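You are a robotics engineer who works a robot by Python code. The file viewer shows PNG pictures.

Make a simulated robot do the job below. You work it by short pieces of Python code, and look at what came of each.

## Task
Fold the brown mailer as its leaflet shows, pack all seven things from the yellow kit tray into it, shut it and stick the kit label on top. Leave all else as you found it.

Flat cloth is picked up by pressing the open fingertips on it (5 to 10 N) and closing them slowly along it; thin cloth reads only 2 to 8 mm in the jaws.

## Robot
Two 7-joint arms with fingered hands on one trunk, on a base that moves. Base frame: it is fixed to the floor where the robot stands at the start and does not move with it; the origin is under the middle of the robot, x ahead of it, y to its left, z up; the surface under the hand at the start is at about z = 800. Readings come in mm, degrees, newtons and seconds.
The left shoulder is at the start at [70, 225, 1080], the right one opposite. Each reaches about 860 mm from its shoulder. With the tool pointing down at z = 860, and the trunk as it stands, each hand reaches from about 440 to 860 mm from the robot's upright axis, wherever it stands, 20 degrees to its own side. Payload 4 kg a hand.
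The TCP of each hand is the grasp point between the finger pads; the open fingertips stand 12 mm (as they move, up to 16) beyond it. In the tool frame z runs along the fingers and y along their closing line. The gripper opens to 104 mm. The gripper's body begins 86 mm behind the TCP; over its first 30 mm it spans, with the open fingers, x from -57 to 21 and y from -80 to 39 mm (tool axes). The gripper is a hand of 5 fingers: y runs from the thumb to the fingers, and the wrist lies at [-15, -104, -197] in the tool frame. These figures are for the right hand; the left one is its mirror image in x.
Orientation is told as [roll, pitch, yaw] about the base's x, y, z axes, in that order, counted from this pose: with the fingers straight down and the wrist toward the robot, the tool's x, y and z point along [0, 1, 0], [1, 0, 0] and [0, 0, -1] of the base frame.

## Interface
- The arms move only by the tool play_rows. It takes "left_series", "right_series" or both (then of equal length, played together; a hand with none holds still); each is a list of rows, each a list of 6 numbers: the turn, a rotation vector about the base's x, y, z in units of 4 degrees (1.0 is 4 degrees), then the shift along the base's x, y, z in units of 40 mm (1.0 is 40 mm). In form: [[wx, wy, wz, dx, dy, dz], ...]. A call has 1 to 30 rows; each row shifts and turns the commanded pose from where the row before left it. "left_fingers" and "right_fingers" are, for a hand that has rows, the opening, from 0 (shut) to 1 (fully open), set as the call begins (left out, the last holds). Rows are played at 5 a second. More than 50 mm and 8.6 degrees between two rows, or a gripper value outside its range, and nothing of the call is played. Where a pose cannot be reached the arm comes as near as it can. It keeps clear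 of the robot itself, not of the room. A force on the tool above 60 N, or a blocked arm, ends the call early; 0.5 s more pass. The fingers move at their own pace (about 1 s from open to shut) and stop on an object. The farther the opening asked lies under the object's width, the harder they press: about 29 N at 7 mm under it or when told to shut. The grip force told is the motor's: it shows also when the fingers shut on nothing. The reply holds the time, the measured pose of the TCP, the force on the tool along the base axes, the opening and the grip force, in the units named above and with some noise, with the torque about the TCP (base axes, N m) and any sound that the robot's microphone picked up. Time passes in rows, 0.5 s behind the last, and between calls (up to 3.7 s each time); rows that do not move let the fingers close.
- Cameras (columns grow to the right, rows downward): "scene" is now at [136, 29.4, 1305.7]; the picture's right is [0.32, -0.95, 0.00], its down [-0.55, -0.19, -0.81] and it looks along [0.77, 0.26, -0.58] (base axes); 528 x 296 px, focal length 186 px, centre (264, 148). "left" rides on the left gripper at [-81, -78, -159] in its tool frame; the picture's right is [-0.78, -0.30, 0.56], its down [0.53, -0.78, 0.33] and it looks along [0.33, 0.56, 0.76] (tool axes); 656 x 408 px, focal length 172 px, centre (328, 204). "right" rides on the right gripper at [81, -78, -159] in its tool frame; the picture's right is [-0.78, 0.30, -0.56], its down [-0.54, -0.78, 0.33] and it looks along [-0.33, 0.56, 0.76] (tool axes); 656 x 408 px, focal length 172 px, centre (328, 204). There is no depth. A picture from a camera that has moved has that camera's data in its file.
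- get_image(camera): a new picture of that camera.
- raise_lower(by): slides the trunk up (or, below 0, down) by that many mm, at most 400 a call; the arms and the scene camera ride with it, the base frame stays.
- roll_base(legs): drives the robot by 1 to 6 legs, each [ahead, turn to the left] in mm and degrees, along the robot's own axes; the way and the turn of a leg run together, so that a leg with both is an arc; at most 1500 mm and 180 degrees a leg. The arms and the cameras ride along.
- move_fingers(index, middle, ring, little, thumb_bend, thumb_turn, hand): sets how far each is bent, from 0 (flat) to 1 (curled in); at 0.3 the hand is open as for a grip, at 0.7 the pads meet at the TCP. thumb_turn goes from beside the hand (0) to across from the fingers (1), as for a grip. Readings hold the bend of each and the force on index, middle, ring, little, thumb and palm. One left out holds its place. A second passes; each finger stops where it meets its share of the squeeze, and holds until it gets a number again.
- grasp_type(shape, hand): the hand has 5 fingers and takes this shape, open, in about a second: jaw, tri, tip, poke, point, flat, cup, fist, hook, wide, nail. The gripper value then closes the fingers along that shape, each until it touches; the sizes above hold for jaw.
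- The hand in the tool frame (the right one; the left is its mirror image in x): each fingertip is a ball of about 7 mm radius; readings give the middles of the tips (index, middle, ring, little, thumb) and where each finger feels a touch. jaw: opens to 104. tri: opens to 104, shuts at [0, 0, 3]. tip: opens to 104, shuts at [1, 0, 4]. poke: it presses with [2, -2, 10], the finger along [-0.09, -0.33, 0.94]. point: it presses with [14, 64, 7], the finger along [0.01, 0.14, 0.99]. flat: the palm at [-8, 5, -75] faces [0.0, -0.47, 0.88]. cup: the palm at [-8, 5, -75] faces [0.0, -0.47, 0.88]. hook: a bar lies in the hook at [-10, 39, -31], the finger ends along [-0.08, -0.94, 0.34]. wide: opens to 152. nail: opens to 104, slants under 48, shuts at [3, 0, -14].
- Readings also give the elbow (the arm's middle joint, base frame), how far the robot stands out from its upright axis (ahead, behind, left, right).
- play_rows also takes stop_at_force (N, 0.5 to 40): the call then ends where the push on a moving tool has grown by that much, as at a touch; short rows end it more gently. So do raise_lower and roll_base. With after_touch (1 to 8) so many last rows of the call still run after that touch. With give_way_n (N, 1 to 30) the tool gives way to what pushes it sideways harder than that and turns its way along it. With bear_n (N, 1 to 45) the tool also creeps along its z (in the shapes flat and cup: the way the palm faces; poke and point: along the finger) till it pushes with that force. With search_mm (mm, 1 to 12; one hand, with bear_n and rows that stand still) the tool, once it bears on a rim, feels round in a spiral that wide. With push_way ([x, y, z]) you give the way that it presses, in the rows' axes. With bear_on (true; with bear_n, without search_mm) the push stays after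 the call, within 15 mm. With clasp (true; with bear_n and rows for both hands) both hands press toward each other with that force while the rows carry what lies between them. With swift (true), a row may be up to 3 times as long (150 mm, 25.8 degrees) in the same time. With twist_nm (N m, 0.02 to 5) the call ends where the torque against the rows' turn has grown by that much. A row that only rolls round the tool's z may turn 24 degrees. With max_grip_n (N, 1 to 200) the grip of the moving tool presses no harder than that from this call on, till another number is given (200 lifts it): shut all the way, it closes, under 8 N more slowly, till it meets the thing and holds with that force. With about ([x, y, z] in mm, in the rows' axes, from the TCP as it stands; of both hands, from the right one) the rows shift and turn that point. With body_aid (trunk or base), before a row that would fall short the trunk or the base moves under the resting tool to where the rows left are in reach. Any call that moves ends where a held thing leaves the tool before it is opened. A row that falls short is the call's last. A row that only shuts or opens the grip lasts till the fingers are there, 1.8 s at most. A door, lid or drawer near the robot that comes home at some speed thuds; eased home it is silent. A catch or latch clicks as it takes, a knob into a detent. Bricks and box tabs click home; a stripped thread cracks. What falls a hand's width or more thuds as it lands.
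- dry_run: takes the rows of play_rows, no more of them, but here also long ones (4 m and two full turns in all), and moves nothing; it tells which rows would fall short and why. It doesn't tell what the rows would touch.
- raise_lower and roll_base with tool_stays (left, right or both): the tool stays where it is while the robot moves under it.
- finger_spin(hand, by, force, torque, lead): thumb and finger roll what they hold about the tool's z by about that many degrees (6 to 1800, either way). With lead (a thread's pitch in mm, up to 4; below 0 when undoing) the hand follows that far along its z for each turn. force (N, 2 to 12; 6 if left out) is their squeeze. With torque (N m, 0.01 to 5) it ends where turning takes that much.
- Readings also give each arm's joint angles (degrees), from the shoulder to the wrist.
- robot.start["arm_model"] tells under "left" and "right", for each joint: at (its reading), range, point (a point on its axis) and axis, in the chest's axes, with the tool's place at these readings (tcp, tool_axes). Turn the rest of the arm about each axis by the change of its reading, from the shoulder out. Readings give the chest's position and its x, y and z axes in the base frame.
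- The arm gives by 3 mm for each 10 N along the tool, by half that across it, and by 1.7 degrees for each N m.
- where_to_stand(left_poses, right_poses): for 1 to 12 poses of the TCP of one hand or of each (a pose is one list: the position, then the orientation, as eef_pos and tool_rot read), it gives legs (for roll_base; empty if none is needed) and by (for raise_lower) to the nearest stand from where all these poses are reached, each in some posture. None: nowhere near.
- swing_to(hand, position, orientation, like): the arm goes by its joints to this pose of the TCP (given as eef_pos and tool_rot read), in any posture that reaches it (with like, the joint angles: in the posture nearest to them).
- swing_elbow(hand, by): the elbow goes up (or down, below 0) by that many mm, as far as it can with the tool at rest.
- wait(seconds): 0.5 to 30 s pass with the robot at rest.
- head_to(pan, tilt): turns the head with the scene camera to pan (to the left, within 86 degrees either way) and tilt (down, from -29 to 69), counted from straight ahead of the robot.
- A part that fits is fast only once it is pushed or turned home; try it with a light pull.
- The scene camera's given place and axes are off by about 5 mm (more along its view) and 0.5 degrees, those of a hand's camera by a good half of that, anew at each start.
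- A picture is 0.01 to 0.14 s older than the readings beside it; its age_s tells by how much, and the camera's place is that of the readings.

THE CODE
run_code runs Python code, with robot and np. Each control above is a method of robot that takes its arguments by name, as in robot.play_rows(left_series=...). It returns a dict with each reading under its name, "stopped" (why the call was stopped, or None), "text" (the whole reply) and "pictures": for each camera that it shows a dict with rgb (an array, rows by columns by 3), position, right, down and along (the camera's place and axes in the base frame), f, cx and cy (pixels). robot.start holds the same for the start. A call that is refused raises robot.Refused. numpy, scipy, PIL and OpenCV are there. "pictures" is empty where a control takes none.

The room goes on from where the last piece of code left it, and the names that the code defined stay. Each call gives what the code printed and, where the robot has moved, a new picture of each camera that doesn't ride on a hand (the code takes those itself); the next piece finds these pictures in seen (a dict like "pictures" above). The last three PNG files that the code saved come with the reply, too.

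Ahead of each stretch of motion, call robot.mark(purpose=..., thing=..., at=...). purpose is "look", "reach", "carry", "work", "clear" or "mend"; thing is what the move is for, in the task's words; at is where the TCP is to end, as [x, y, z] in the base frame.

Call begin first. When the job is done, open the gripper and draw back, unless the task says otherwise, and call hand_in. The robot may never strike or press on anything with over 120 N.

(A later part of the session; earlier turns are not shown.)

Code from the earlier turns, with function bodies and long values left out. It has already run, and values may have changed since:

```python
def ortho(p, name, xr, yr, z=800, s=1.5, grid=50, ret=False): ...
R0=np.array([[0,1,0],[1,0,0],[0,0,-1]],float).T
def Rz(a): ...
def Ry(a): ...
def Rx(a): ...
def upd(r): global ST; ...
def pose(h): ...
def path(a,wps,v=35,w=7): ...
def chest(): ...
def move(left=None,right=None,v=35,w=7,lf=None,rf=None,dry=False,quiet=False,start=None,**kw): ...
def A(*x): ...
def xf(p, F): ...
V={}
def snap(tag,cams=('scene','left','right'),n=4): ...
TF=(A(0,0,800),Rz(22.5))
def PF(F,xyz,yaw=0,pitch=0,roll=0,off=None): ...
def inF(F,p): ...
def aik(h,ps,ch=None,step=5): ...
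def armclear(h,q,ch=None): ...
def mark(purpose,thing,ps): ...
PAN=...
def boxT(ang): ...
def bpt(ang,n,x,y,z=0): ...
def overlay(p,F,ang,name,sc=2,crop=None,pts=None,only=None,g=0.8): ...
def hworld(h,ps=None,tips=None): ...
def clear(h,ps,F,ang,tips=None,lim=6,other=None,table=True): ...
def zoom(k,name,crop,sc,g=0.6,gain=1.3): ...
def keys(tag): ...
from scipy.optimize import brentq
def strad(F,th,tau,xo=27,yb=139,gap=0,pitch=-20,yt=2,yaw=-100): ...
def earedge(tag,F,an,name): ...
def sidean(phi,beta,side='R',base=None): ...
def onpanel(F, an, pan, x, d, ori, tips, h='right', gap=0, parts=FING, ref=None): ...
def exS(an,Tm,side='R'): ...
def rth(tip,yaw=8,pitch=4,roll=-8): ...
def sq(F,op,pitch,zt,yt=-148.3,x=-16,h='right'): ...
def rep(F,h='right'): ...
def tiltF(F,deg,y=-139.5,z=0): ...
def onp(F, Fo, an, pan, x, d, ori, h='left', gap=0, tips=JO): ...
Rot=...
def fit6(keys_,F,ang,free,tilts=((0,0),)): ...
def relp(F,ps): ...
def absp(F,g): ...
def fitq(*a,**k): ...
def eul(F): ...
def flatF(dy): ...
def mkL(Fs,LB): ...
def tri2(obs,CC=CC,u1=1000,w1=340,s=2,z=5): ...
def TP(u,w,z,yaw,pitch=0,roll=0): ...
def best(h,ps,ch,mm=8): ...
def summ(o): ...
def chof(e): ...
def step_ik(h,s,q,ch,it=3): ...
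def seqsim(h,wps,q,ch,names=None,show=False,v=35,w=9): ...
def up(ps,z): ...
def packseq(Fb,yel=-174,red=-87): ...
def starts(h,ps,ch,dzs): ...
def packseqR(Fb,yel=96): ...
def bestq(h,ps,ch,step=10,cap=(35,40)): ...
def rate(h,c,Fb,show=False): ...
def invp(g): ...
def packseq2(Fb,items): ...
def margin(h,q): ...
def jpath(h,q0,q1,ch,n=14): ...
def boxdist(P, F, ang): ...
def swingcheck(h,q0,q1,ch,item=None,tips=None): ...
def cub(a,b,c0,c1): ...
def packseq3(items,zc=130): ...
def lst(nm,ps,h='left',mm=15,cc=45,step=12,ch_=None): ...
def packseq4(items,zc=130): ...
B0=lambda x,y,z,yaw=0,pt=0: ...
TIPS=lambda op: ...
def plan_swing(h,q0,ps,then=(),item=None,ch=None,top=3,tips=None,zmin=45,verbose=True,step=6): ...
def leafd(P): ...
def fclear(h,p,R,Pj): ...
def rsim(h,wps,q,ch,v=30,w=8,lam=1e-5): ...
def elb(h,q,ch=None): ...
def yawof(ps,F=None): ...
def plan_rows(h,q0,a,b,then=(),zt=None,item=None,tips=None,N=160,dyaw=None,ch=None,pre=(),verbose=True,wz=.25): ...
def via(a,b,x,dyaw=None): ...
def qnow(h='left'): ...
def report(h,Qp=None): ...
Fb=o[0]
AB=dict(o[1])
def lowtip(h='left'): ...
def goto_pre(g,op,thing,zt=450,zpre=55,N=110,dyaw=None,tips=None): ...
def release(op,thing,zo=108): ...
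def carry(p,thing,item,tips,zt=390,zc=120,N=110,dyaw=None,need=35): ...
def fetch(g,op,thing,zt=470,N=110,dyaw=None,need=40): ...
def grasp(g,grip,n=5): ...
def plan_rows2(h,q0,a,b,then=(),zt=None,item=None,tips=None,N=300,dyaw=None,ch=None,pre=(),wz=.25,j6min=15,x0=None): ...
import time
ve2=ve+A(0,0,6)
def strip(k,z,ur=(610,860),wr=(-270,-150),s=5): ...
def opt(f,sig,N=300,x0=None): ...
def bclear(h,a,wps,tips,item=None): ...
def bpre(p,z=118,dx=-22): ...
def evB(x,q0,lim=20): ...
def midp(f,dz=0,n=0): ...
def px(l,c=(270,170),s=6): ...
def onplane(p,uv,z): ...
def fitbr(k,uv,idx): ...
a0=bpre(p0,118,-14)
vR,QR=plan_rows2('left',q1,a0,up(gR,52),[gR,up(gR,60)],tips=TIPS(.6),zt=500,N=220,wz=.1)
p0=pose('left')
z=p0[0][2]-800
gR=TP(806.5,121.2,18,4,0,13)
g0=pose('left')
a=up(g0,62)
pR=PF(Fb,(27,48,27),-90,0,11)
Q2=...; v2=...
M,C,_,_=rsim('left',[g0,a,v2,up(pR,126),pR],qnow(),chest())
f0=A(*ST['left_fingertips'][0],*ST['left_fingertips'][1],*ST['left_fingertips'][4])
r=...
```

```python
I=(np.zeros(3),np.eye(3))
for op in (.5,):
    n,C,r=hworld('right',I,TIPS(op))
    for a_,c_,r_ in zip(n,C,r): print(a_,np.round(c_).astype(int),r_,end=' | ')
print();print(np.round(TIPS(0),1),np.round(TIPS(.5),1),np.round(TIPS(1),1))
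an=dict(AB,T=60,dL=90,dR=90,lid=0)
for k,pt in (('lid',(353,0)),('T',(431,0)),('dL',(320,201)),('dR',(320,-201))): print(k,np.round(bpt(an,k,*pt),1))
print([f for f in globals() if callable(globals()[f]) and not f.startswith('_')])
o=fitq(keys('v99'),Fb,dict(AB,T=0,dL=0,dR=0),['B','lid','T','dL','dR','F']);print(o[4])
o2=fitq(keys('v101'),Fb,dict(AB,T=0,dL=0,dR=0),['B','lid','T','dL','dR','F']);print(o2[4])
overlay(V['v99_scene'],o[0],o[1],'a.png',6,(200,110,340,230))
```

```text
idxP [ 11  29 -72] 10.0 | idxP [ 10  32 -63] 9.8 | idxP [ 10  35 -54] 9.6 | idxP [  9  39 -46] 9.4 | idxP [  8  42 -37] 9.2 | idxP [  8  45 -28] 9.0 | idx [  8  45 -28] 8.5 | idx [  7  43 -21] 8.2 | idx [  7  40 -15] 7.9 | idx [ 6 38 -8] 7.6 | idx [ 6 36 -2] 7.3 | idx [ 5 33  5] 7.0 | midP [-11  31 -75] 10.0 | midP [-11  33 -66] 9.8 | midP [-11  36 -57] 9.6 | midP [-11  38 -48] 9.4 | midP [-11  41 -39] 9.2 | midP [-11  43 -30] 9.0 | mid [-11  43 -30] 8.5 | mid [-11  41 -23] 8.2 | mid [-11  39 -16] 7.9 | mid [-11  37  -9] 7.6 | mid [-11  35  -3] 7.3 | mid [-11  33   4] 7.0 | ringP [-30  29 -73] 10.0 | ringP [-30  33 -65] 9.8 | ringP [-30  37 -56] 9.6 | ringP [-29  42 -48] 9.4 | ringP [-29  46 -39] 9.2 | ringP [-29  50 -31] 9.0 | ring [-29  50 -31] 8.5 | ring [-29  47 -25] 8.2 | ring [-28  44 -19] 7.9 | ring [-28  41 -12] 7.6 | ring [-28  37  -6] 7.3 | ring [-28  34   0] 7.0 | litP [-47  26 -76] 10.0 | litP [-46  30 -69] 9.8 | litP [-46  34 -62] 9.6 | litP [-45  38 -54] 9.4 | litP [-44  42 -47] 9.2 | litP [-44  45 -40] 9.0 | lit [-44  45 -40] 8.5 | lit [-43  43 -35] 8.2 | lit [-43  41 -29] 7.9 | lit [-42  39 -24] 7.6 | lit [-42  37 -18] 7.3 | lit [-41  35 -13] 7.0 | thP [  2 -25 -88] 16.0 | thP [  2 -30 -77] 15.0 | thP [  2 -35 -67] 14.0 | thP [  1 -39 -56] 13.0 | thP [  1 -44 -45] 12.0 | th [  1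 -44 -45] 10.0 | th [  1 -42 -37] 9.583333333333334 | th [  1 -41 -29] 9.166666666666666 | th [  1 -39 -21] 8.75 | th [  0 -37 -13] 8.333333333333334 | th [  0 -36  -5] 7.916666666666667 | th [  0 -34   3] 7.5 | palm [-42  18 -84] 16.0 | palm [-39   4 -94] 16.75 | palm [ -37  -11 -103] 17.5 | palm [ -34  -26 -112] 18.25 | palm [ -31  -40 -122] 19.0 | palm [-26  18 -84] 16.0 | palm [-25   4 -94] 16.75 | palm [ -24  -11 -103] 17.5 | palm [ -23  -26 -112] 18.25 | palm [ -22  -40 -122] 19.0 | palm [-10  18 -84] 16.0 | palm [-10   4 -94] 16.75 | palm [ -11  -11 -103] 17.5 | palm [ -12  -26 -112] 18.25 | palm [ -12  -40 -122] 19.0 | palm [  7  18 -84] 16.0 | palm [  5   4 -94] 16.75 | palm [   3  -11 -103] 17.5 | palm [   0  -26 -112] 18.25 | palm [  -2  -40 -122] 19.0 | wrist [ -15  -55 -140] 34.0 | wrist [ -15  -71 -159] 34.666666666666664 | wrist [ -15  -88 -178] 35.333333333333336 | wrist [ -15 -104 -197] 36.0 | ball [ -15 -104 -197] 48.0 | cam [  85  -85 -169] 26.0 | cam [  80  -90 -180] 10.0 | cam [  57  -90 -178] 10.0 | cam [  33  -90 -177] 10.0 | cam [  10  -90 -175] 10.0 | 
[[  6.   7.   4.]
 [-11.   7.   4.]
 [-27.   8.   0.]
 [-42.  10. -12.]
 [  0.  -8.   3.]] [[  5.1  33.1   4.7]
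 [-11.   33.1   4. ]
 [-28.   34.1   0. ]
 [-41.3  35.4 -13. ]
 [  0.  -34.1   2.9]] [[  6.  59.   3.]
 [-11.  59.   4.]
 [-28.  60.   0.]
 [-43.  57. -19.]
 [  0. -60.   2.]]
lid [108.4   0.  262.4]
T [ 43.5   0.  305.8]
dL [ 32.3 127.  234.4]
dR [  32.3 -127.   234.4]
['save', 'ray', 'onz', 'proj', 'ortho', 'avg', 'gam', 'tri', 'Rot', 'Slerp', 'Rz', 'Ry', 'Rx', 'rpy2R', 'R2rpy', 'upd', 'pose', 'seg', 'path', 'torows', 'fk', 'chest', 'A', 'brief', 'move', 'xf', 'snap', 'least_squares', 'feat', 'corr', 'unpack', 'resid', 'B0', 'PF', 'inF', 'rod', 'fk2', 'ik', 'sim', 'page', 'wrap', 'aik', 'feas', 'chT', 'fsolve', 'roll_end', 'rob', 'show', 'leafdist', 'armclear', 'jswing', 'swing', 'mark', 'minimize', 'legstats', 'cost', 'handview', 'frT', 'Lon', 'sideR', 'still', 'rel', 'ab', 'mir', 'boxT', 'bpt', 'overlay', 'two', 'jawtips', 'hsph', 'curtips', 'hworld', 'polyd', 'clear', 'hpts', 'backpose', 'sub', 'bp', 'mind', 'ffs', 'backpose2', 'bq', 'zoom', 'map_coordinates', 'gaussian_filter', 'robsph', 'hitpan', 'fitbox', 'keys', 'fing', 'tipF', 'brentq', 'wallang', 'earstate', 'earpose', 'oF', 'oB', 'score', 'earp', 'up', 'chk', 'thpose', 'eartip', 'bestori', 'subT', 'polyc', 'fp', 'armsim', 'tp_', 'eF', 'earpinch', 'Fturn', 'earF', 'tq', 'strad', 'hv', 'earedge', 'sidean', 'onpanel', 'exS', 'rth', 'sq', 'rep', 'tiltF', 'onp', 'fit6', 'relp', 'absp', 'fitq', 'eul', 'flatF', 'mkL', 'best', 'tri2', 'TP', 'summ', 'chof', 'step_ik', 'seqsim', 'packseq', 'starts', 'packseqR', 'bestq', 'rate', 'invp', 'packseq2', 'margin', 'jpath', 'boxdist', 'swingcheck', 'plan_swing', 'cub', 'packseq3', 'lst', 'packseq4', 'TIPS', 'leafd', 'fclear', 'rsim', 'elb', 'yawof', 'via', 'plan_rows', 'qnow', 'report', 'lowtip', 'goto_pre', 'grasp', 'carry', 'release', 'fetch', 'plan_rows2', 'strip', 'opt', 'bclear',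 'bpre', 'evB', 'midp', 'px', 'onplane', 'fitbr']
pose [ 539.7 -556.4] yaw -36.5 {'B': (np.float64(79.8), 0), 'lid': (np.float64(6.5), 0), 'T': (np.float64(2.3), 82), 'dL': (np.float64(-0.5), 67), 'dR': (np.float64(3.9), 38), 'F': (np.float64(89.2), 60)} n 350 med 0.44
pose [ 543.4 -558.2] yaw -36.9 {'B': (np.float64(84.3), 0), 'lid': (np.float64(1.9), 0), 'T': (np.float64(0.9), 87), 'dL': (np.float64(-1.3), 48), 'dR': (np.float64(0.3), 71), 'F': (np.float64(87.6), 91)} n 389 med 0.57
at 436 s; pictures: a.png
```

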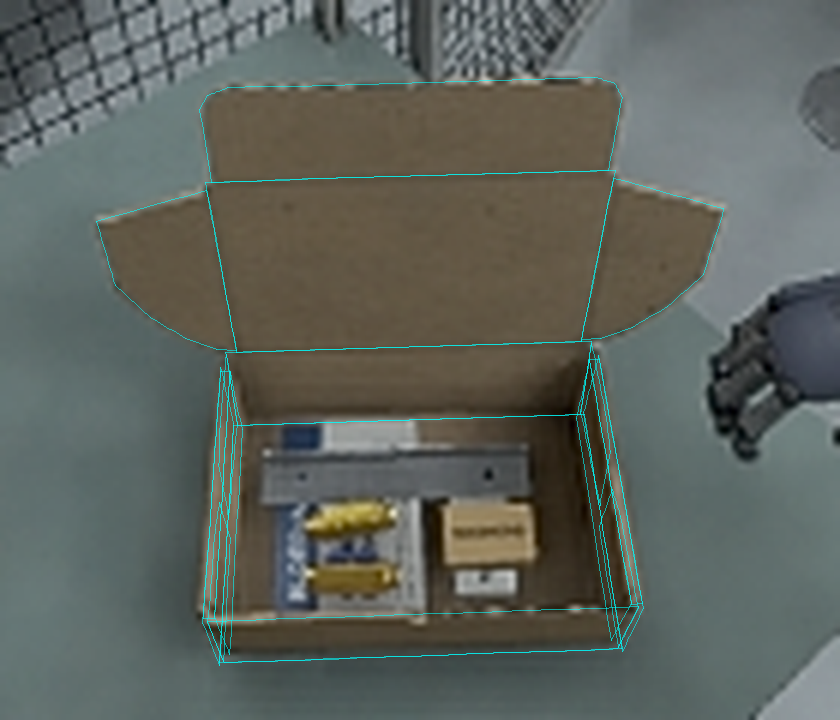

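```python
o=fitq(keys('v101')+keys('v94')+keys('v88'),Fb,dict(AB,T=0,dL=0,dR=0),['B','lid','T','dL','dR','F']);print(o[4])
def pdist(L,an,name,T=None):
    Rp,tp=(T or boxT(an))[name];Q=(L-tp)@Rp;P=np.array(PAN[name][3],float)
    a=P;b=np.roll(P,-1,0);e=b-a;w=Q[:,None,:2]-a[None]
    t=np.clip((w*e).sum(2)/(e*e).sum(1),0,1);d2=np.linalg.norm(w-t[...,None]*e,axis=2).min(1)
    cr=e[None,:,0]*w[...,1]-e[None,:,1]*w[...,0];ins=(cr>=0).all(1)|(cr<=0).all(1)
    d2=np.where(ins,0,d2);return np.hypot(d2,Q[:,2])-1.3,Q,ins
_HS={}
def HS(h,op):
    k=(h,round(op,3))
    if k not in _HS:
        n,C,r=hworld(h,I,TIPS(op));_HS[k]=(np.array(n),C,np.array(r))
    return _HS[k]
def RB(y,p,r): return Rz(y)@Ry(p)@Rx(r)@R0
def W(bp_,F=None):
    F=F or Fb;return (F[0]+F[1]@bp_[0],F[1]@bp_[1])
def toB(ps,F=None):
    F=F or Fb;return ((ps[0]-F[0])@F[1],F[1].T@ps[1])
def withlid(bp_,an0,lid):
    R1,t1=boxT(an0)['lid'];R2,t2=boxT(dict(an0,lid=lid))['lid'];R=R2@R1.T
    return (R@(bp_[0]-t1)+t2,R@bp_[1])
A0=dict(AB,B=85.,lid=1.2,F=87.,T=0,dL=0,dR=0)
def bodyd(L): return np.linalg.norm(np.maximum(np.abs(L-A(0,0,42.5))-A(97,139.5,42.5),0),axis=1)
def gaps(h,bp_,op,an,pans=('lid','T','dL','dR')):
    n,C,r=HS(h,op);L=bp_[0]+C@bp_[1].T;T=boxT(an);out={}
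    for p in pans: out[p]=pdist(L,an,p,T)[0]-r
    out['body']=bodyd(L)-r;return n,out
def gtxt(h,bp_,op,an,lim=12):
    n,g=gaps(h,bp_,op,an);s={}
    for p in g:
        for a_,d in zip(n,g[p]):
            if d<lim: s[a_+'/'+p]=min(s.get(a_+'/'+p,99),d)
    return ' '.join('%s:%.0f'%kv for kv in sorted(s.items(),key=lambda x:x[1]))
def cgrip(h,ori,op,an,s=128,d=42):
    # thumb tip on the dust flap at (s,d)
    sy=-1 if h=='right' else 1;nm='dR' if h=='right' else 'dL';n,C,r=HS(h,op);R=RB(-sy*ori[0],ori[1],-sy*ori[2])
    c=bpt(an,nm,175+s,sy*(127+d),-1.3-6.5);return (c-R@C[n=='th'][-1],R)
an=dict(A0,T=50,dR=96,dL=96)
res=[]
for yw in (20,30,40,50,60):
  for pt in (-35,-20,-5,10):
    for ro in (10,25,40,55):
      for s in (125,138):
        # opening at which the fingers just touch the lid's back
        bo=None
        for op in np.arange(.3,1.001,.025):
            b=cgrip('right',(yw,pt,ro),op,an,s);n,C,r=HS('right',op);L=b[0]+C@b[1].T
            dd,Q,ins=pdist(L,an,'lid');m=np.isin(n,['idx','mid','ring','lit'])
            g=(-Q[m,2]-1.3-r[m]);j=np.argmin(np.where(ins[m],g,999))
            if ins[m].any() and g[j]>-1 and (g[ins[m]]>-1).all(): bo=op;break
        if bo is None or g[j]>3: continue
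        n,G=gaps('right',b,bo,an);oth=~np.isin(n,['idx','mid','ring','lit','th'])
        c=min(G['T'].min(),G['lid'][oth].min()+3,G['dR'][n!='th'].min()+3)
        res.append((c,yw,pt,ro,s,round(bo,3),n[m][j],np.round(Q[m][j][:2]-A(175,0))))
res.sort(key=lambda x:-x[0])
for x in res[:40]: print(np.round(x[0]),*x[1:])
```

```text
pose [ 544.7 -558.8] yaw -37.0 {'B': (np.float64(85.1), 0), 'lid': (np.float64(1.0), 0), 'T': (np.float64(1.5), 232), 'dL': (np.float64(-0.8), 189), 'dR': (np.float64(0.3), 162), 'F': (np.float64(86.5), 240)} n 1159 med 0.53
28.0 40 10 55 138 0.525 idx [132. -82.]
28.0 40 10 55 125 0.525 idx [119. -82.]
23.0 50 -5 55 125 0.675 idx [139. -63.]
23.0 40 -5 55 125 0.55 idx [138. -81.]
20.0 40 10 40 138 0.525 idx [131. -82.]
19.0 40 10 40 125 0.525 idx [118. -82.]
19.0 30 -5 55 125 0.45 idx [137. -96.]
18.0 50 10 55 138 0.65 idx [130. -65.]
18.0 50 10 55 125 0.65 idx [117. -65.]
18.0 30 10 40 125 0.45 idx [119. -95.]
18.0 30 10 40 138 0.45 idx [132. -95.]
16.0 30 10 55 125 0.45 idx [121. -96.]
16.0 30 10 55 138 0.45 idx [134. -96.]
16.0 40 -5 55 138 0.55 idx [151. -81.]
16.0 30 -5 55 138 0.45 idx [150. -96.]
15.0 50 -5 40 125 0.7 idx [138. -60.]
14.0 40 -5 40 125 0.55 idx [137. -80.]
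14.0 50 -5 55 138 0.675 idx [152. -63.]
13.0 40 -5 40 138 0.55 idx [150. -80.]
13.0 30 10 25 138 0.45 idx [131. -95.]
12.0 30 -5 40 138 0.45 idx [149. -95.]
12.0 30 10 25 125 0.45 idx [118. -95.]
12.0 20 -5 55 125 0.4 idx [ 136. -107.]
12.0 20 -5 55 138 0.4 idx [ 149. -107.]
12.0 30 -5 40 125 0.45 idx [136. -95.]
12.0 50 -5 40 138 0.7 idx [151. -60.]
11.0 20 -5 40 125 0.4 idx [ 135. -106.]
11.0 20 -5 40 138 0.4 idx [ 148. -106.]
10.0 30 -20 55 125 0.525 idx [155. -94.]
10.0 20 10 55 125 0.4 idx [ 122. -107.]
10.0 20 10 55 138 0.4 idx [ 135. -107.]
10.0 20 -5 25 138 0.4 idx [ 147. -106.]
10.0 20 10 40 125 0.4 idx [ 120. -106.]
10.0 20 10 40 138 0.4 idx [ 133. -106.]
10.0 50 10 40 138 0.675 idx [129. -62.]
10.0 20 10 25 125 0.4 idx [ 119. -106.]
10.0 20 10 25 138 0.4 idx [ 132. -106.]
9.0 30 -5 25 138 0.45 idx [147. -95.]
9.0 20 -20 55 125 0.45 idx [ 152. -107.]
9.0 40 -5 25 138 0.55 idx [148. -80.]
at 436 s; pictures: none, as the robot has not moved
```

```python
print('R q',np.round(qnow('right')),'L q',np.round(qnow()))
def seqC(h,ori,op,s=125):
    nm='dR' if h=='right' else 'dL'
    S=[cgrip(h,ori,op,dict(A0,**{nm:a_}),s) for a_ in (0,48,96)]
    return [W(b) for b in S]+[W(withlid(S[-1],A0,l)) for l in (30,60,72)]
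for ori,op in (((40,10,40),.525),((30,10,40),.45),((40,-5,40),.55),((40,-5,55),.55),((30,10,25),.45)):
    for h in ('right','left'):
        S=seqC(h,ori,op);print(ori,h,np.round(inF(Fb,S[0][0])),np.round(inF(Fb,S[-1][0])),np.round(S[-1][1][:,2]@Fb[1],2))
        out=[]
        for m,q,el,wr in aik(h,S[0],chest(),step=15)[0]:
            if margin(h,q)<5: continue
            M,C,J6,Q=rsim(h,S,q.copy(),chest());out.append((min(M,30)+min(C,60)*.5+min(J6,25)*.5,q,M,C,J6,Q[-1],inF(Fb,elb(h,Q[-1],chest())@TF[1].T+TF[0])))
        out.sort(key=lambda x:-x[0])
        for x in [x for x in out if abs(x[1][2])<125][:3]: print('    ',np.round(x[1]).astype(int),'mg %.0f leaf %.0f j6 %.0f'%x[2:5],np.round(x[5]).astype(int),np.round(x[6]).astype(int))
```

```text
R q [ 24.  44. -31.  87.  84. -79. -77.] L q [ 52.  25. -96.  70.  90. -25. -59.]
(40, 10, 40) right [ 143. -148.  205.] [ -20. -109.  120.] [ 0.54  0.41 -0.73]
     [ 56  17 -31  32  80 -82 -29] mg 31 leaf 313 j6 28 [ -12   23  -13   95  107  -32 -105] [-453 -327  281]
     [ 54  13 -16  32  66 -86 -31] mg 26 leaf 313 j6 42 [ -13   13   -3   95   95  -43 -102] [-462 -275  267]
     [ 58  20 -47  32  95 -78 -29] mg 31 leaf 315 j6 15 [ -11   28  -19   95  115  -27 -109] [-444 -352  291]
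(40, 10, 40) left [143. 148. 205.] [-20. 109. 120.] [ 0.54 -0.41 -0.73]
     [ 55  21 -45  40  92 -75 -22] mg 37 leaf 39 j6 4 [ 16  48 -68  97  63  19 -34] [-323  475  360]
     [ 59  24 -60  40 106 -70 -23] mg 37 leaf 23 j6 2 [  5  43 -52  97  34  12 -12] [-360  459  336]
     [  75   25 -110   40  -27   58  146] mg 18 leaf 41 j6 3 [  46   48 -110   97  -90  -40  136] [-230  475  417]
(30, 10, 40) right [ 143. -155.  206.] [ -21. -116.  120.] [ 0.57  0.49 -0.66]
     [ 48  21 -29  47  79 -77 -16] mg 38 leaf 313 j6 29 [ -14   15   -5   90  115  -41 -111] [-464 -290  271]
     [ 46  16 -14  47  65 -83 -18] mg 31 leaf 313 j6 42 [ -14    8    3   90  105  -48 -107] [-466 -252  263]
     [ 45  10   0  47  52 -88 -21] mg 22 leaf 314 j6 55 [ -13   -1   13   90   95  -57 -105] [-459 -203  259]
(30, 10, 40) left [143. 155. 206.] [-21. 116. 120.] [ 0.57 -0.49 -0.66]
     [ 49  26 -42  53  89 -68  -9] mg 48 leaf 36 j6 4 [ 16  47 -71  92  58  31 -22] [-322  473  357]
     [ 54  30 -59  53 102 -61 -10] mg 48 leaf 10 j6 2 [  3  42 -51  92  31  23  -3] [-371  453  329]
     [  77   32 -111   53  152  -45  -25] mg 13 leaf 38 j6 3 [  39   48 -104   92   80   46  -31] [-250  474  398]
(40, -5, 40) right [ 143. -147.  214.] [ -29. -108.  123.] [ 0.6   0.54 -0.59]
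     [ 57  29 -61  42 121 -66 -40] mg 32 leaf 333 j6 25 [  -9   26  -16   86  132  -45 -134] [-435 -344  287]
     [ 52  26 -45  42 106 -71 -38] mg 39 leaf 332 j6 33 [ -10   21  -10   86  124  -49 -129] [-442 -321  277]
     [ 48  22 -29  42  92 -76 -37] mg 38 leaf 332 j6 44 [ -11   15   -3   86  115  -54 -125] [-447 -291  268]
(40, -5, 40) left [143. 147. 214.] [-29. 108. 123.] [ 0.6  -0.54 -0.59]
     [  75   31 -111   50  -11   49  127] mg 33 leaf -33 j6 10 [ -5  32 -31  88 -28  33  32] [-405  413  300]
     [ 45  21 -28  50  89 -73 -31] mg 36 leaf -49 j6 38 [ -12   13   -6   88  114  -49 -126] [-446  319  266]
     [ 43  15 -13  50  76 -80 -32] mg 29 leaf -48 j6 50 [ -13    6    1   88  105  -56 -123] [-450  283  260]
(40, -5, 55) right [ 144. -147.  214.] [ -28. -109.  124.] [ 0.38  0.66 -0.65]
(40, -5, 55) left [144. 147. 214.] [-28. 109. 124.] [ 0.38 -0.66 -0.65]
(30, 10, 25) right [ 142. -154.  206.] [ -22. -116.  120.] [ 0.73  0.29 -0.62]
     [ 41   6   1  61  37 -89 -21] mg 21 leaf 267 j6 30 [ -20    2    3   94  109  -37 -125] [-498 -216  267]
     [ 44  21 -26  61  62 -77 -11] mg 36 leaf 271 j6 1 [ -7  38 -41  94  40  23 -27] [-425 -396  316]
     [ 48  27 -41  61  74 -70  -8] mg 45 leaf 269 j6 0 [-13  31 -29  94  12  19  -5] [-454 -365  300]
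(30, 10, 25) left [142. 154. 206.] [-22. 116. 120.] [ 0.73 -0.29 -0.62]
     [ 46  26 -40  65  70 -69  -2] mg 43 leaf -46 j6 4 [-16  22 -24  95  -5  16   4] [-463  362  283]
     [ 39  12 -12  65  47 -83 -11] mg 29 leaf -47 j6 7 [ -7  34 -43  95  50  22 -40] [-415  419  304]
     [ 53  31 -56  65  81 -61   0] mg 39 leaf -48 j6 4 [-18  16 -18  95 -31  18  25] [-478  333  276]
at 436 s; pictures: none, as the robot has not moved
```

```python
def fgap(h,b,op,an):
    n,C,r=HS(h,op);L=b[0]+C@b[1].T;dd,Q,ins=pdist(L,an,'lid');m=np.isin(n,['idx','mid','ring','lit'])
    g=(-Q[m,2]-1.3-r[m]);j=np.argmin(g);return g[j],n[m][j],Q[m][j][:2]-A(175,0)
def ckey(h,lid,pt,ro,op,s=128,d=40,al=96,gap=-.5):
    an=dict(A0,T=50,dR=al,dL=al)
    yw=brentq(lambda y:fgap(h,cgrip(h,(y,pt,ro),op,an,s,d),op,an)[0]-gap,0,75)
    b=cgrip(h,(yw,pt,ro),op,an,s,d);return withlid(b,A0,lid),yw,fgap(h,b,op,an)
def oriB(b): 
    e=yawof(W(b));return np.round(A(e[0]+37,e[1],e[2]))
for op in (.55,.65):
  for lid,pt,ro in ((1.2,5,30),(1.2,5,40),(30,5,55),(30,5,70),(60,5,75),(60,5,90),(70,5,85),(70,5,100)):
    b,yw,fg=ckey('left',lid,pt,ro,op)
    print(op,lid,pt,ro,'yw %.0f'%yw,fg[1],np.round(fg[2]),np.round(b[0]),oriB(b),gtxt('left',b,op,dict(A0,lid=lid,T=50,dL=96,dR=96),14))
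    for m,q,el,wr in aik('left',W(b),chest(),step=15)[0]:
        if q[5]<-8 and -125<q[2]<-20 and margin('left',q)>12 and armclear('left',q)[0]>40: print('         ',np.round(q).astype(int),'mg %.0f leaf %.0f'%(margin('left',q),armclear('left',q)[0]),np.round(inF(TF,el)).astype(int))
```

```text
0.55 1.2 5 30 yw 44 idx [126.  76.] [ 94. 106. 214.] [-44.   5. -30.] th/dL:-1 idx/lid:-0 mid/lid:9 thP/T:12
          [ 38  18 -25  72  66 -81 -14] mg 34 leaf 85 [ 595 -179  345]
          [ 42  25 -39  72  78 -72 -11] mg 43 leaf 120 [ 624 -157  371]
          [ 49  31 -55  72  89 -63 -10] mg 52 leaf 156 [ 650 -144  404]
          [ 58  34 -72  72 102 -54 -11] mg 57 leaf 189 [ 672 -139  442]
          [ 69  36 -90  72 116 -46 -15] mg 48 leaf 218 [ 688 -145  484]
          [  79   34 -109   72  134  -38  -23] mg 30 leaf 241 [ 697 -160  525]
0.55 1.2 5 40 yw 44 idx [127.  76.] [ 94. 106. 214.] [-44.   5. -40.] th/dL:-1 idx/lid:-1 mid/lid:8
          [ 40  18 -26  62  76 -81 -17] mg 34 leaf 98 [ 604 -185  355]
          [ 45  24 -41  62  89 -73 -16] mg 42 leaf 127 [ 628 -166  378]
          [ 51  29 -56  62 102 -65 -16] mg 50 leaf 159 [ 651 -154  407]
          [ 59  32 -74  62 116 -58 -19] mg 48 leaf 187 [ 670 -152  440]
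          [ 68  33 -91  62 132 -51 -25] mg 32 leaf 213 [ 685 -157  476]
          [  76   32 -109   62  150  -46  -33] mg 14 leaf 234 [ 693 -171  511]
0.55 30 5 55 yw 45 idx [128.  76.] [ 32. 106. 195.] [-47. -15. -34.] th/dL:-1 idx/lid:-1 mid/lid:6
          [ 25  33 -34  84  97 -57 -32] mg 56 leaf 73 [586 -73 336]
          [ 33  40 -51  84 109 -47 -35] mg 55 leaf 119 [620 -60 373]
          [ 45  45 -70  84 125 -38 -42] mg 39 leaf 164 [650 -60 415]
          [ 58  47 -91  84 147 -31 -55] mg 17 leaf 187 [675 -72 459]
0.55 30 5 70 yw 46 idx [129.  76.] [ 33. 106. 195.] [-47. -15. -49.] th/dL:-1 idx/lid:-0 mid/lid:4 ring/lid:11
          [ 27  23 -23  68 100 -75 -37] mg 40 leaf 50 [ 570 -123  319]
          [ 31  30 -38  68 113 -67 -40] mg 48 leaf 87 [ 599 -104  343]
          [ 38  36 -55  68 128 -60 -45] mg 36 leaf 123 [626 -95 373]
          [ 47  39 -73  68 144 -54 -52] mg 20 leaf 159 [651 -95 407]
0.55 60 5 75 yw 46 idx [129.  76.] [-13. 106. 147.] [-59. -33. -28.] th/dL:-1 idx/lid:-0 mid/lid:3 ring/lid:10
          [ 24  39 -51  77 134 -50 -80] mg 30 leaf 85 [591 -43 349]
0.55 60 5 90 yw 47 idx [130.  76.] [-13. 106. 146.] [-59. -33. -42.] th/dL:-1 idx/lid:-0 mid/lid:0 ring/lid:4
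          [ 26  28 -40  59 125 -74 -73] mg 39 leaf 59 [ 577 -103  325]
          [ 32  32 -56  59 140 -68 -78] mg 24 leaf 94 [604 -97 349]
0.55 70 5 85 yw 46 idx [130.  76.] [-22. 106. 126.] [-65. -37. -27.] th/dL:-1 idx/lid:-0 mid/lid:1 ring/lid:6 th/body:9
          [ 26  36 -54  67 139 -59 -91] mg 25 leaf 80 [590 -66 342]
0.55 70 5 100 yw 46 mid [114.  77.] [-21. 106. 126.] [-65. -38. -42.] th/dL:-1 mid/lid:-1 ring/lid:1 idx/lid:1 th/body:9 lit/lid:10
          [ 30  23 -42  45 128 -84 -85] mg 31 leaf 61 [ 579 -137  325]
          [ 35  26 -58  45 143 -80 -89] mg 21 leaf 88 [ 599 -133  343]
0.65 1.2 5 30 yw 51 idx [125.  63.] [ 94.  99. 214.] [-51.   5. -30.] th/dL:-1 idx/lid:-1 thP/T:5 thP/lid:8 thP/dL:10 mid/lid:11 idxP/lid:14 idxP/T:14
          [ 41  16 -26  66  68 -84 -21] mg 31 leaf 94 [ 599 -198  354]
          [ 45  22 -40  66  80 -76 -19] mg 39 leaf 125 [ 626 -178  378]
          [ 52  28 -56  66  92 -67 -18] mg 48 leaf 159 [ 650 -165  408]
          [ 60  31 -73  66 105 -59 -19] mg 54 leaf 189 [ 671 -161  444]
          [ 69  32 -90  66 120 -51 -23] mg 44 leaf 216 [ 685 -166  482]
          [  78   31 -108   66  137  -45  -30] mg 27 leaf 238 [ 694 -179  520]
0.65 1.2 5 40 yw 51 idx [126.  63.] [ 94.  99. 213.] [-51.   5. -40.] th/dL:-1 idx/lid:-0 thP/lid:8 mid/lid:9 thP/dL:11 thP/T:12
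          [ 44  15 -27  55  77 -85 -23] mg 30 leaf 109 [ 608 -208  367]
          [ 48  21 -42  55  90 -78 -23] mg 37 leaf 134 [ 630 -191  387]
          [ 54  25 -57  55 104 -71 -23] mg 43 leaf 162 [ 650 -181  413]
          [ 61  28 -74  55 118 -64 -26] mg 43 leaf 187 [ 667 -178  442]
          [ 68  29 -91  55 133 -58 -31] mg 31 leaf 211 [ 680 -183  473]
          [  76   28 -108   55  150  -54  -38] mg 14 leaf 229 [ 687 -195  505]
0.65 30 5 55 yw 51 idx [127.  63.] [ 33.  99. 195.] [-53. -13. -32.] th/dL:-1 idx/lid:-1 mid/lid:7
          [ 29  31 -36  80  94 -63 -34] mg 52 leaf 82 [594 -94 340]
          [ 37  38 -52  80 107 -53 -36] mg 57 leaf 125 [627 -82 376]
          [ 48  42 -71  80 121 -44 -41] mg 43 leaf 167 [655 -81 417]
          [ 60  43 -91  80 140 -37 -51] mg 24 leaf 200 [678 -92 460]
0.65 30 5 70 yw 52 idx [128.  63.] [ 33.  99. 194.] [-54. -13. -47.] th/dL:-1 idx/lid:-1 mid/lid:4 ring/lid:13
          [ 31  21 -25  64  96 -80 -38] mg 35 leaf 61 [ 578 -145  326]
          [ 35  27 -40  64 109 -72 -40] mg 43 leaf 95 [ 606 -127  349]
          [ 42  32 -56  64 123 -65 -44] mg 41 leaf 128 [ 632 -118  377]
          [ 50  36 -73  64 138 -59 -50] mg 26 leaf 162 [ 655 -118  410]
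0.65 60 5 75 yw 52 idx [129.  63.] [-13.  99. 147.] [-64. -28. -25.] th/dL:-1 idx/lid:-1 mid/lid:3 ring/lid:11
          [ 19  32 -35  79 109 -59 -67] mg 55 leaf 43 [561 -62 319]
          [ 27  38 -52  79 124 -51 -72] mg 40 leaf 91 [597 -53 351]
          [ 37  43 -70  79 141 -43 -81] mg 23 leaf 120 [630 -56 387]
0.65 60 5 90 yw 53 idx [129.  63.] [-13.  99. 146.] [-64. -28. -39.] th/dL:-1 idx/lid:-0 mid/lid:-0 ring/lid:4
          [ 28  27 -40  61 117 -74 -68] mg 41 leaf 64 [ 581 -112  327]
          [ 34  32 -56  61 132 -68 -72] mg 32 leaf 99 [ 608 -105  352]
          [ 42  35 -73  61 147 -63 -79] mg 17 leaf 131 [ 634 -107  381]
0.65 70 5 85 yw 53 idx [129.  63.] [-22.  99. 126.] [-69. -32. -24.] th/dL:-1 idx/lid:-1 mid/lid:1 ring/lid:6 th/body:9
          [ 21  30 -37  70 115 -65 -78] mg 49 leaf 42 [562 -77 317]
          [ 28  35 -53  70 129 -57 -84] mg 35 leaf 85 [595 -70 345]
          [ 37  39 -72  70 146 -51 -92] mg 18 leaf 124 [625 -73 376]
0.65 70 5 100 yw 52 mid [113.  64.] [-21.  99. 126.] [-69. -32. -39.] th/dL:-1 mid/lid:-1 ring/lid:1 idx/lid:1 th/body:9 lit/lid:11
          [ 30  23 -42  50 121 -81 -79] mg 34 leaf 63 [ 580 -136  327]
          [ 36  27 -58  50 135 -76 -83] mg 29 leaf 92 [ 603 -131  346]
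          [ 42  30 -74  50 150 -72 -89] mg 14 leaf 118 [ 624 -133  368]
at 436 s; pictures: none, as the robot has not moved
```

```python
OPC=.65
def backing(ori,y,z,op=OPC,h='left'):
    n,C,r=HS(h,op);R=RB(*ori);p=A(0,y,z);L=p+C@R.T
    Rp,tp=boxT(A0)['lid'];Q=(L-tp)@Rp;g=Q[:,2]-1.3-r;m=np.isin(n,['idx','mid','ring','lit','idxP','midP','ringP'])
    j=np.where(m)[0][np.argmin(g[m])];p=p-Rp[:,2]*g[j]
    return (p,R),n[j],Q[j,:2]-A(175,0)
def evK(x):
    b,nm,c=backing(x[2:],x[0],x[1]);n,C,r=HS('left',OPC);L=b[0]+C@b[1].T
    cT=min((pdist(L,dict(A0,T=t),'T')[0]-r).min() for t in (40,60,80,95,108));cF=(pdist(L,A0,'dL')[0]-r).min()
    d=np.degrees(Rot.from_matrix(b[1]@RB(-60,0,-25).T).magnitude())
    return 3*min(cT,13)+2*min(cF,4)+min(c[0],130)*.6-2*max(c[1]-112,0)-d*.35,x,b,nm,c,cT,cF,d
KB=[]
for x0 in ((70,190,-15,0,-65),(90,200,-50,-40,-30),(90,200,-70,-50,20),(70,200,-30,-20,-50)):
    o=opt(evK,A(15,12,14,14,14),N=400,x0=x0);KB.append(o[2]);print('%.0f'%o[0],np.round(o[1]),np.round(o[2][0]),o[3],np.round(o[4]),'T %.0f flap %.0f d %.0f'%o[5:])
    lst('',W(o[2]),mm=12,cc=40,step=15)
```

```text
98 [ 77. 214.  -6.  14. -72.] [ 43.  77. 211.] idxP [130.  98.] T 14 flap 5 d 76

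     [ 24  41 -49  90 103 -26  26] mg 61 leaf 88 [592 -35 353]
     [ 36  46 -69  90 125 -16  13] mg 39 leaf 139 [630 -38 394]
     [  66   46 -112   90 -128  -15  -75] mg 35 leaf 168 [684 -81 479]
     [  78   41 -131   90 -105  -25  -89] mg 16 leaf 171 [ 698 -119  518]
100 [106. 168. -83. -60.  15.] [ 62. 106. 164.] lit [128. 111.] T 13 flap 5 d 67

100 [119. 164. -87. -46.  18.] [ 62. 119. 159.] lit [123. 111.] T 14 flap 6 d 60

     [  21   31  -37   68  135  -55 -119] mg 29 leaf 51 [569 -70 323]
44 [ 75. 229. -37. -27. -43.] [ 28.  75. 227.] lit [165.  97.] T -10 flap 6 d 37

     [ 19  33 -33  88 109 -45 -39] mg 55 leaf 49 [566 -56 324]
     [ 28  41 -50  88 125 -36 -46] mg 39 leaf 102 [604 -44 361]
     [ 40  46 -69  88 149 -28 -61] mg 15 leaf 149 [639 -45 403]
     [  69   46 -112   88 -149  -28 -108] mg 15 leaf 164 [689 -85 490]
     [  81   40 -132   88 -126  -35 -123] mg 15 leaf 164 [ 700 -121  529]
at 436 s; pictures: none, as the robot has not moved
```

```python
def mo(h,o): return (o[0],o[1],o[2]) if h=='right' else (-o[0],o[1],-o[2])
def sgn(h): return -1 if h=='right' else 1
def touch(h,b,op,an,pan,gap=0.,parts=None):
    # slides the hand along the panel's outer normal till its nearest part has that gap
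    n,C,r=HS(h,op);Rp,tp=boxT(an)[pan];nv=-Rp[:,2];m=np.ones(len(n),bool) if parts is None else np.isin(n,parts)
    def g(t): 
        L=b[0]+nv*t+C[m]@b[1].T;return (pdist(L,an,pan)[0]-r[m])
    t=40.
    for _ in range(60):
        d=g(t).min()-gap
        if d<.05: break
        t-=d
    gg=g(t);j=gg.argmin();Q=pdist(b[0]+nv*t+C[m]@b[1].T,an,pan)[1][j]
    return (b[0]+nv*t,b[1]),n[m][j],Q[:2]
FP=['idx','mid','ring','lit']
def tuckp(h,th,ori,y,d=56,op=OPC,gap=-.5,an0=None,parts=FP):
    an=dict(an0 or A0,T=th);n,C,r=HS(h,op);R=RB(*mo(h,ori));c=bpt(an,'T',353+d,sgn(h)*y,-8.3)
    return touch(h,(c-R@C[n=='idx'][-1],R),op,an,'T',gap,parts)
def flapp(h,al,ori,s=128,d=46,op=OPC,gap=-.5):
    nm='dR' if h=='right' else 'dL';an=dict(A0,**{nm:al});return touch(h,cgrip(h,ori,op,an,s,d),op,an,nm,gap,['th','thP'])
def sh(b,dx=0,dy=0,dz=0): return (b[0]+A(dx,dy,dz),b[1])
for th in (0,25,50,75,101):
    b,nm,Q=tuckp('left',th,(30,-12,0),60);print(th,np.round(b[0]),nm,np.round(Q-A(353,0)),gtxt('left',b,OPC,dict(A0,T=th),12))
for o0 in ((55,5,35),(65,10,30),(45,10,50),(70,15,25)):
  print(o0)
  for al in (0,24,48,72,96):
    f=al/96;o=A(*o0)*(1-f)+A(51,5,40)*f
    b,nm,Q=flapp('left',al,o,d=50-10*f);print('  ',al,np.round(b[0]),nm,np.round(Q-A(175,127)),gtxt('left',b,OPC,dict(A0,T=50,dL=al),12))
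```

```text
0 [ 91.  85. 313.] idx [77. 58.] idx/T:-0 idxP/T:5 mid/T:7 midP/T:9
25 [ 64.  85. 313.] idx [56. 60.] idx/T:-1 mid/T:7
50 [ 42.  85. 302.] idx [56. 60.] idx/T:-1 mid/T:5
75 [ 27.  85. 283.] idx [56. 60.] idx/T:-0 mid/T:2 ring/T:9
101 [ 21.  85. 259.] mid [48. 74.] mid/T:-0 idx/T:0 ring/T:3
(55, 5, 35)
   0 [140. 144. 210.] th [128.  50.] th/dL:-1
   24 [121. 141. 212.] th [128.  48.] th/dL:-1
   48 [105. 131. 213.] th [128.  45.] th/dL:-1 idx/lid:10
   72 [ 96. 116. 213.] th [128.  43.] th/dL:-0 idx/lid:1 mid/lid:11
   96 [ 94. 100. 213.] th [128.  40.] idx/lid:-1 th/dL:-0 thP/lid:9 mid/lid:9 thP/dL:12 thP/T:12
(65, 10, 30)
   0 [134. 140. 207.] th [128.  50.] th/dL:-1
   24 [116. 138. 209.] th [128.  48.] th/dL:-0
   48 [102. 129. 211.] th [128.  45.] th/dL:-1 idx/lid:3
   72 [ 95. 115. 212.] th [128.  42.] idx/lid:-2 th/dL:-0 mid/lid:9
   96 [ 94. 100. 213.] th [128.  40.] idx/lid:-1 th/dL:-0 thP/lid:9 mid/lid:9 thP/dL:12 thP/T:12
(45, 10, 50)
   0 [146. 149. 206.] th [128.  50.] th/dL:-1
   24 [125. 145. 209.] th [128.  48.] th/dL:-1
   48 [108. 133. 211.] th [128.  45.] th/dL:-1
   72 [ 98. 117. 212.] th [128.  42.] th/dL:-0 idx/lid:4
   96 [ 94. 100. 213.] th [128.  40.] idx/lid:-1 th/dL:-0 thP/lid:9 mid/lid:9 thP/dL:12 thP/T:12
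(70, 15, 25)
   0 [130. 139. 203.] th [128.  50.] th/dL:-1
   24 [114. 137. 206.] th [128.  48.] th/dL:-1 idx/lid:10
   48 [101. 128. 209.] th [128.  45.] th/dL:-1 idx/lid:0
   72 [ 94. 114. 212.] th [128.  42.] idx/lid:-4 th/dL:-0 mid/lid:7
   96 [ 94. 100. 213.] th [128.  40.] idx/lid:-1 th/dL:-0 thP/lid:9 mid/lid:9 thP/dL:12 thP/T:12
at 436 s; pictures: none, as the robot has not moved
```

```python
CO=(51,5,40)
def flapseq(h): return [flapp(h,al,CO,d=50-10*al/96)[0] for al in (0,24,48,72,96)]
def lidseq(h,ro=(52,62,72,80,88),ls=(15,30,45,58,70)): return [ckey(h,l,5,r_,OPC)[0] for l,r_ in zip(ls,ro)]
FL={h:flapseq(h) for h in ('left','right')};LD={h:lidseq(h) for h in ('left','right')}
def pclear(h,bs,op,ans,v=18,w=10,pans=('lid','T','dL','dR')):
    n,C,r=HS(h,op);Ps=[bs[0]]+path(bs[0],bs[1:],v=v,w=w);L=np.concatenate([p[0]+C@p[1].T for p in Ps]);rr=np.tile(r,len(Ps))
    c=(bodyd(L)-rr).min()
    for an in ans:
        T=boxT(an)
        for p in pans: c=min(c,(pdist(L,an,p,T)[0]-rr).min())
    return c
def plen(bs): return sum(max(np.linalg.norm(b[0]-a[0])/40,np.degrees(Rot.from_matrix(b[1]@a[1].T).magnitude())/8) for a,b in zip(bs,bs[1:]))
def BP(x): return (A(*x[:3]),RB(*x[3:6]))
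cur=toB(pose('left'));upL=sh(cur,-4,0,82)
def evQ(x):
    b,nm,c=backing(x[2:5],x[0],x[1]);n,C,r=HS('left',OPC);L=b[0]+C@b[1].T
    cT=min((pdist(L,dict(A0,T=t),'T')[0]-r).min() for t in (60,80,95,106));cF=(pdist(L,A0,'dL')[0]-r).min()
    v1,v2=BP(x[5:11]),BP(x[11:17]);st=sh(FL['left'][0],16)
    s1=[upL,sh(b,-18)];s2=[sh(b,-15,12),v1,v2,st]
    c1=pclear('left',s1,OPC,[A0]);c2=pclear('left',s2,OPC,[dict(A0,T=55)],v=25)
    wps=[W(p) for p in [cur]+s1+[b]+s2+[FL['left'][2],FL['left'][4]]+LD['left'][1::2]+[LD['left'][-1]]]
    M,Cl,J6,Q=rsim('left',wps,qnow(),chest(),v=45,w=12)
    sc=3*min(cT,12)+2*min(cF,3)+min(c[0],128)*.6-2*max(c[1]-112,0)+2*min(c1,10)+2.5*min(c2,12)+1.5*min(M,24)+min(Cl,65)+.8*min(J6,22)-1.6*(plen(s1)+plen(s2))
    return sc,x,b,nm,c,cT,cF,c1,c2,M,Cl,J6,Q,plen(s1),plen(s2),v1,v2
sg=A(12,10,12,12,12, 20,20,20,12,12,12, 20,20,20,12,12,12)
t0=time.time()
oQ=opt(evQ,sg,N=450,x0=(77,214,-12,5,-68, 30,225,245,-30,5,-55, 135,235,260,-45,5,-45))
def prQ(o): print('%.0f'%o[0],np.round(o[1]).astype(int),np.round(o[2][0]),o[3],np.round(o[4]),'T %.0f flap %.0f c1 %.0f c2 %.0f mg %.0f leaf %.0f j6 %.0f'%o[5:12],'rows %.0f %.0f'%o[13:15]);print(np.round(o[12]).astype(int))
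prQ(oQ);print(time.time()-t0)
```

```text
176 [ 65 204   0  12 -72  22 201 251  -6   8 -50 145 293 242 -38   3 -32] [ 44.  65. 201.] idxP [122.  91.] T 14 flap 8 c1 -5 c2 12 mg 12 leaf 117 j6 2 rows 15 12
[[  62   31  -99   87   80  -29  -40]
 [  36   47  -76   96  143   -2   -4]
 [  38   46  -76   92  143   -4   -3]
 [  35   48  -73   95  143   -4   -4]
 [  76   67 -110  104  133  -12    5]
 [  72   43  -91   47  137  -63  -41]
 [  70   32  -91   53  139  -62  -35]
 [  69   29  -93   49  137  -63  -36]
 [  69   29  -94   55  136  -57  -32]
 [  56   41  -84   73  141  -46  -52]
 [  42   41  -75   73  146  -50  -79]
 [  38   38  -72   67  147  -55  -90]]
62.68365502357483
at 436 s; pictures: none, as the robot has not moved
```

```python
curR=toB(pose('right'))
def evPR(x):
    h='right';b,nm,c=backing(x[2:5],x[0],x[1],h=h);n,C,r=HS(h,OPC);L=b[0]+C@b[1].T
    cT=min((pdist(L,dict(A0,T=t),'T')[0]-r).min() for t in (60,80,95,106));cF=(pdist(L,A0,'dR')[0]-r).min()
    v1,v2=BP(x[5:11]),BP(x[11:17]);st=sh(FL[h][0],16)
    s1=[curR,sh(b,-22,-14)];s2=[sh(b,-15,-12),v1,v2,st]
    c1=pclear(h,s1,OPC,[A0]);c2=pclear(h,s2,OPC,[dict(A0,T=55)],v=25)
    wps=[W(p) for p in s1+[b]+s2+[FL[h][2],FL[h][4]]+LD[h][1::2]+[LD[h][-1]]]
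    M,Cl,J6,Q=rsim(h,wps,qnow(h),chest(),v=45,w=12)
    sc=3*min(cT,12)+2*min(cF,3)+min(c[0],128)*.6-2*max(-c[1]-112,0)+2*min(c1,10)+2.5*min(c2,12)+1.5*min(M,24)+.8*min(J6,22)-2.2*(plen(s1)+plen(s2))
    return sc,x,b,nm,c,cT,cF,c1,c2,M,Cl,J6,Q,plen(s1),plen(s2),v1,v2
oPR=opt(evPR,sg,N=500,x0=(-77,214,10,10,70, 30,-215,245,30,5,55, 135,-235,260,45,5,45));prQ(oPR)
def evPL(x):
    h='left';ori=x[0:3];y=np.clip(x[3],50,96)
    TK=[tuckp(h,th,ori,y)[0] for th in (0,50,101)]
    v1,v2,v3=BP(x[4:10]),BP(x[10:16]),BP(x[16:22]);st=sh(FL[h][0],16)
    s1=[upL,v1,v2,sh(TK[0],14)];s2=[sh(TK[1],8,0,18),v3,st]
    c1=pclear(h,s1,OPC,[A0],v=25);c2=pclear(h,s2,OPC,[dict(A0,T=52)],v=20)
    wps=[W(p) for p in [cur]+s1+TK+s2+[FL[h][2],FL[h][4]]+LD[h][1::2]+[LD[h][-1]]]
    M,Cl,J6,Q=rsim(h,wps,qnow(h),chest(),v=45,w=12)
    sc=2.5*min(c1,12)+2.5*min(c2,12)+1.5*min(M,24)+min(Cl,65)+.8*min(J6,22)-2.2*(plen(s1)+plen(s2))-.5*max(ori[0]-40,0)-.5*max(abs(ori[2])-15,0)-.5*max(abs(ori[1]+10)-20,0)
    return sc,x,c1,c2,M,Cl,J6,Q,plen(s1),plen(s2),s1,s2
sg2=A(8,8,8,10, 18,18,18,12,12,12, 14,14,14,12,12,12, 14,14,14,12,12,12)
oPL=opt(evPL,sg2,N=400,x0=(35,-12,5,92, 10,140,250,-60,-8,0, 85,185,315,-38,-12,-5, 135,160,305,-45,0,-25))
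print(np.round(oPL[1]).astype(int),'c1 %.0f c2 %.0f mg %.0f leaf %.0f j6 %.0f'%oPL[2:7],'rows %.0f %.0f'%oPL[8:10]);print(np.round(oPL[7]).astype(int))
```

```text
82 [ -78  219   14   14   87   32 -224  244    3    2   73  198 -248  277   15    8   44] [ 41. -78. 216.] idxP [128. -94.] T 24 flap 6 c1 11 c2 12 mg -30 leaf 340 j6 56 rows 15 12
[[ 11  27 -19  79 112 -57   6]
 [ 15  25 -20  74 111 -57   6]
 [ 12  27 -19  77 112 -57   6]
 [  5  38  -6  83 114 -56  -4]
 [ 58  29 -33  36  91 -74 -13]
 [ 65  11 -39  12  88 -87 -49]
 [ 51  21 -37  44  89 -85 -33]
 [ 49  20 -38  51  89 -83 -27]
 [ 31  27 -29  70  98 -76 -40]
 [ 21  26 -25  69 104 -77 -66]
 [ 21  24 -25  63 106 -80 -78]]
[ 35  -3   6  93  23 140 222 -62  -5  17 104 211 325 -34  -7  12 141 186 283 -64  10 -22] c1 12 c2 13 mg 13 leaf 83 j6 26 rows 10 7
[[ 62  31 -99  87  80 -29 -40]
 [ 58  53 -87 116  38 -39  12]
 [ 67  56 -76 112  46 -54  28]
 [ 69  44 -75 101  65 -54  25]
 [ 68  46 -75 104  64 -54  27]
 [ 65  50 -76 114  58 -54  34]
 [ 60  51 -78 116  50 -51  38]
 [ 68  50 -75 113  61 -56  33]
 [ 73  28 -75  49 108 -79 -39]
 [ 62  26 -69  45 118 -72 -32]
 [ 60  28 -70  49 117 -69 -31]
 [ 59  28 -71  55 115 -65 -26]
 [ 44  38 -62  73 122 -54 -42]
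 [ 31  37 -55  73 128 -57 -71]
 [ 29  34 -53  67 129 -61 -83]]
at 436 s; pictures: none, as the robot has not moved
```

```python
def flapseq2(h,o0):
    out=[]
    for al in (0,24,48,72,96):
        f=min(al/72,1);out.append(flapp(h,al,A(*o0)*(1-f)+A(*CO)*f,d=50-10*al/96)[0])
    return out
for o0 in ((45,0,30),(40,-5,25),(45,-10,25),(35,0,35),(30,5,40)):
    S=flapseq2('right',o0);print(o0,[gtxt('right',b,OPC,dict(A0,T=50,dR=al),8) for b,al in zip(S,(0,24,48,72,96))])
    for hh in ('right','left'):
        S=flapseq2(hh,o0)
        for m,q,el,wr in aik(hh,W(sh(S[0],12)),chest(),step=20)[0]:
            if q[5]<-8 and -80<q[2]<-20: print('     ',hh,np.round(q).astype(int),'mg %.0f'%margin(hh,q))
```

```text
(45, 0, 30) ['th/dR:-1', 'th/dR:-1', 'th/dR:-1', 'th/dR:-1 idx/lid:2', 'idx/lid:-1 th/dR:-1']
      right [ 60  26 -61  41 108 -67 -39] mg 29
      right [ 55  22 -40  41  89 -74 -38] mg 29
      left [ 51  21 -38  48  86 -72 -31] mg 36
      left [ 58  27 -59  48 104 -64 -32] mg 36
(40, -5, 25) ['th/dR:-1', 'th/dR:-1', 'th/dR:-1', 'th/dR:-1 idx/lid:2', 'idx/lid:-1 th/dR:-1']
      right [ 55  33 -58  57 103 -56 -32] mg 45
      right [ 47  27 -37  57  86 -66 -31] mg 45
      left [ 45  26 -35  62  81 -64 -25] mg 49
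      left [ 53  33 -57  62  98 -54 -25] mg 50
(45, -10, 25) ['th/dR:-0', 'th/dR:-1', 'th/dR:-1', 'th/dR:-1 idx/lid:2', 'idx/lid:-1 th/dR:-1']
      right [ 55  33 -59  54 111 -57 -43] mg 42
      right [ 47  27 -37  54  93 -67 -41] mg 42
      left [ 45  26 -36  60  88 -64 -35] mg 48
      left [ 53  33 -57  60 106 -54 -36] mg 48
(35, 0, 35) ['th/dR:-1', 'th/dR:-1', 'th/dR:-1', 'th/dR:-1 idx/lid:2', 'idx/lid:-1 th/dR:-1']
      right [ 58  29 -61  45 111 -62 -30] mg 33
      right [ 51  24 -39  45  92 -69 -28] mg 33
      left [ 48  24 -38  52  88 -67 -22] mg 40
      left [ 55  30 -59  52 107 -58 -24] mg 40
(30, 5, 40) ['th/dR:-1', 'th/dR:-1', 'th/dR:-0', 'th/dR:-1 idx/lid:2', 'idx/lid:-1 th/dR:-1']
      right [ 59  28 -62  40 113 -63 -25] mg 28
      right [ 53  23 -40  40  93 -70 -23] mg 28
      right [ 50  18 -20  40  75 -77 -24] mg 28
      left [ 50  24 -38  48  89 -67 -16] mg 36
      left [ 56  29 -60  48 108 -59 -18] mg 36
at 436 s; pictures: none, as the robot has not moved
```

```python
FL={h:flapseq2(h,(42,-5,28)) for h in ('left','right')}
oPR=opt(evPR,sg*.8,N=500,x0=(-78,217,14,12,78, 32,-224,250,20,2,55, 140,-225,280,35,-5,30));prQ(oPR)
oPL=opt(evPL,sg2*.8,N=350,x0=(35,-5,6,93, 23,140,222,-62,-5,10, 100,205,325,-34,-7,5, 145,180,290,-45,-3,-22))
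print(np.round(oPL[1]).astype(int),'c1 %.0f c2 %.0f mg %.0f leaf %.0f j6 %.0f'%oPL[2:7],'rows %.0f %.0f'%oPL[8:10]);print(np.round(oPL[7]).astype(int))
```

```text
169 [ -76  213    1   14   71   30 -204  266    8   -8   60  160 -252  251   23  -13   38] [ 44. -76. 210.] idxP [ 131. -100.] T 14 flap 5 c1 12 c2 12 mg 32 leaf 341 j6 43 rows 15 9
[[  6  32 -21  95  87 -43  26]
 [ 11  30 -23  91  86 -43  27]
 [  8  32 -21  94  87 -43  26]
 [  4  41  -6  94 104 -51  -6]
 [ 39  34 -19  56  97 -67 -33]
 [ 49  23 -33  49  86 -71 -36]
 [ 47  24 -35  53  88 -80 -31]
 [ 49  20 -37  51  88 -83 -27]
 [ 30  27 -29  70  97 -76 -40]
 [ 21  26 -24  69 104 -77 -66]
 [ 20  24 -24  63 105 -80 -78]]
[ 39 -13  14  94  21 156 246 -57  -7   0 103 193 295 -40  -2  -6 160 158 278 -42  -9 -20] c1 12 c2 13 mg 26 leaf 104 j6 26 rows 9 4
[[ 62  31 -99  87  80 -29 -40]
 [ 67  58 -90 111  71 -32   0]
 [ 74  54 -86  98  81 -43   7]
 [ 70  50 -83  98  82 -32  10]
 [ 70  52 -84 102  79 -31  13]
 [ 67  57 -85 111  68 -30  24]
 [ 61  57 -86 113  59 -27  29]
 [ 70  56 -85 111  72 -31  22]
 [ 69  43 -81  73 114 -41 -25]
 [ 64  33 -78  55 122 -49 -35]
 [ 63  33 -80  58 124 -58 -31]
 [ 64  29 -82  55 125 -61 -28]
 [ 49  40 -73  73 131 -50 -46]
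 [ 36  39 -64  73 137 -53 -75]
 [ 33  36 -62  67 138 -58 -86]]
at 436 s; pictures: none, as the robot has not moved
```

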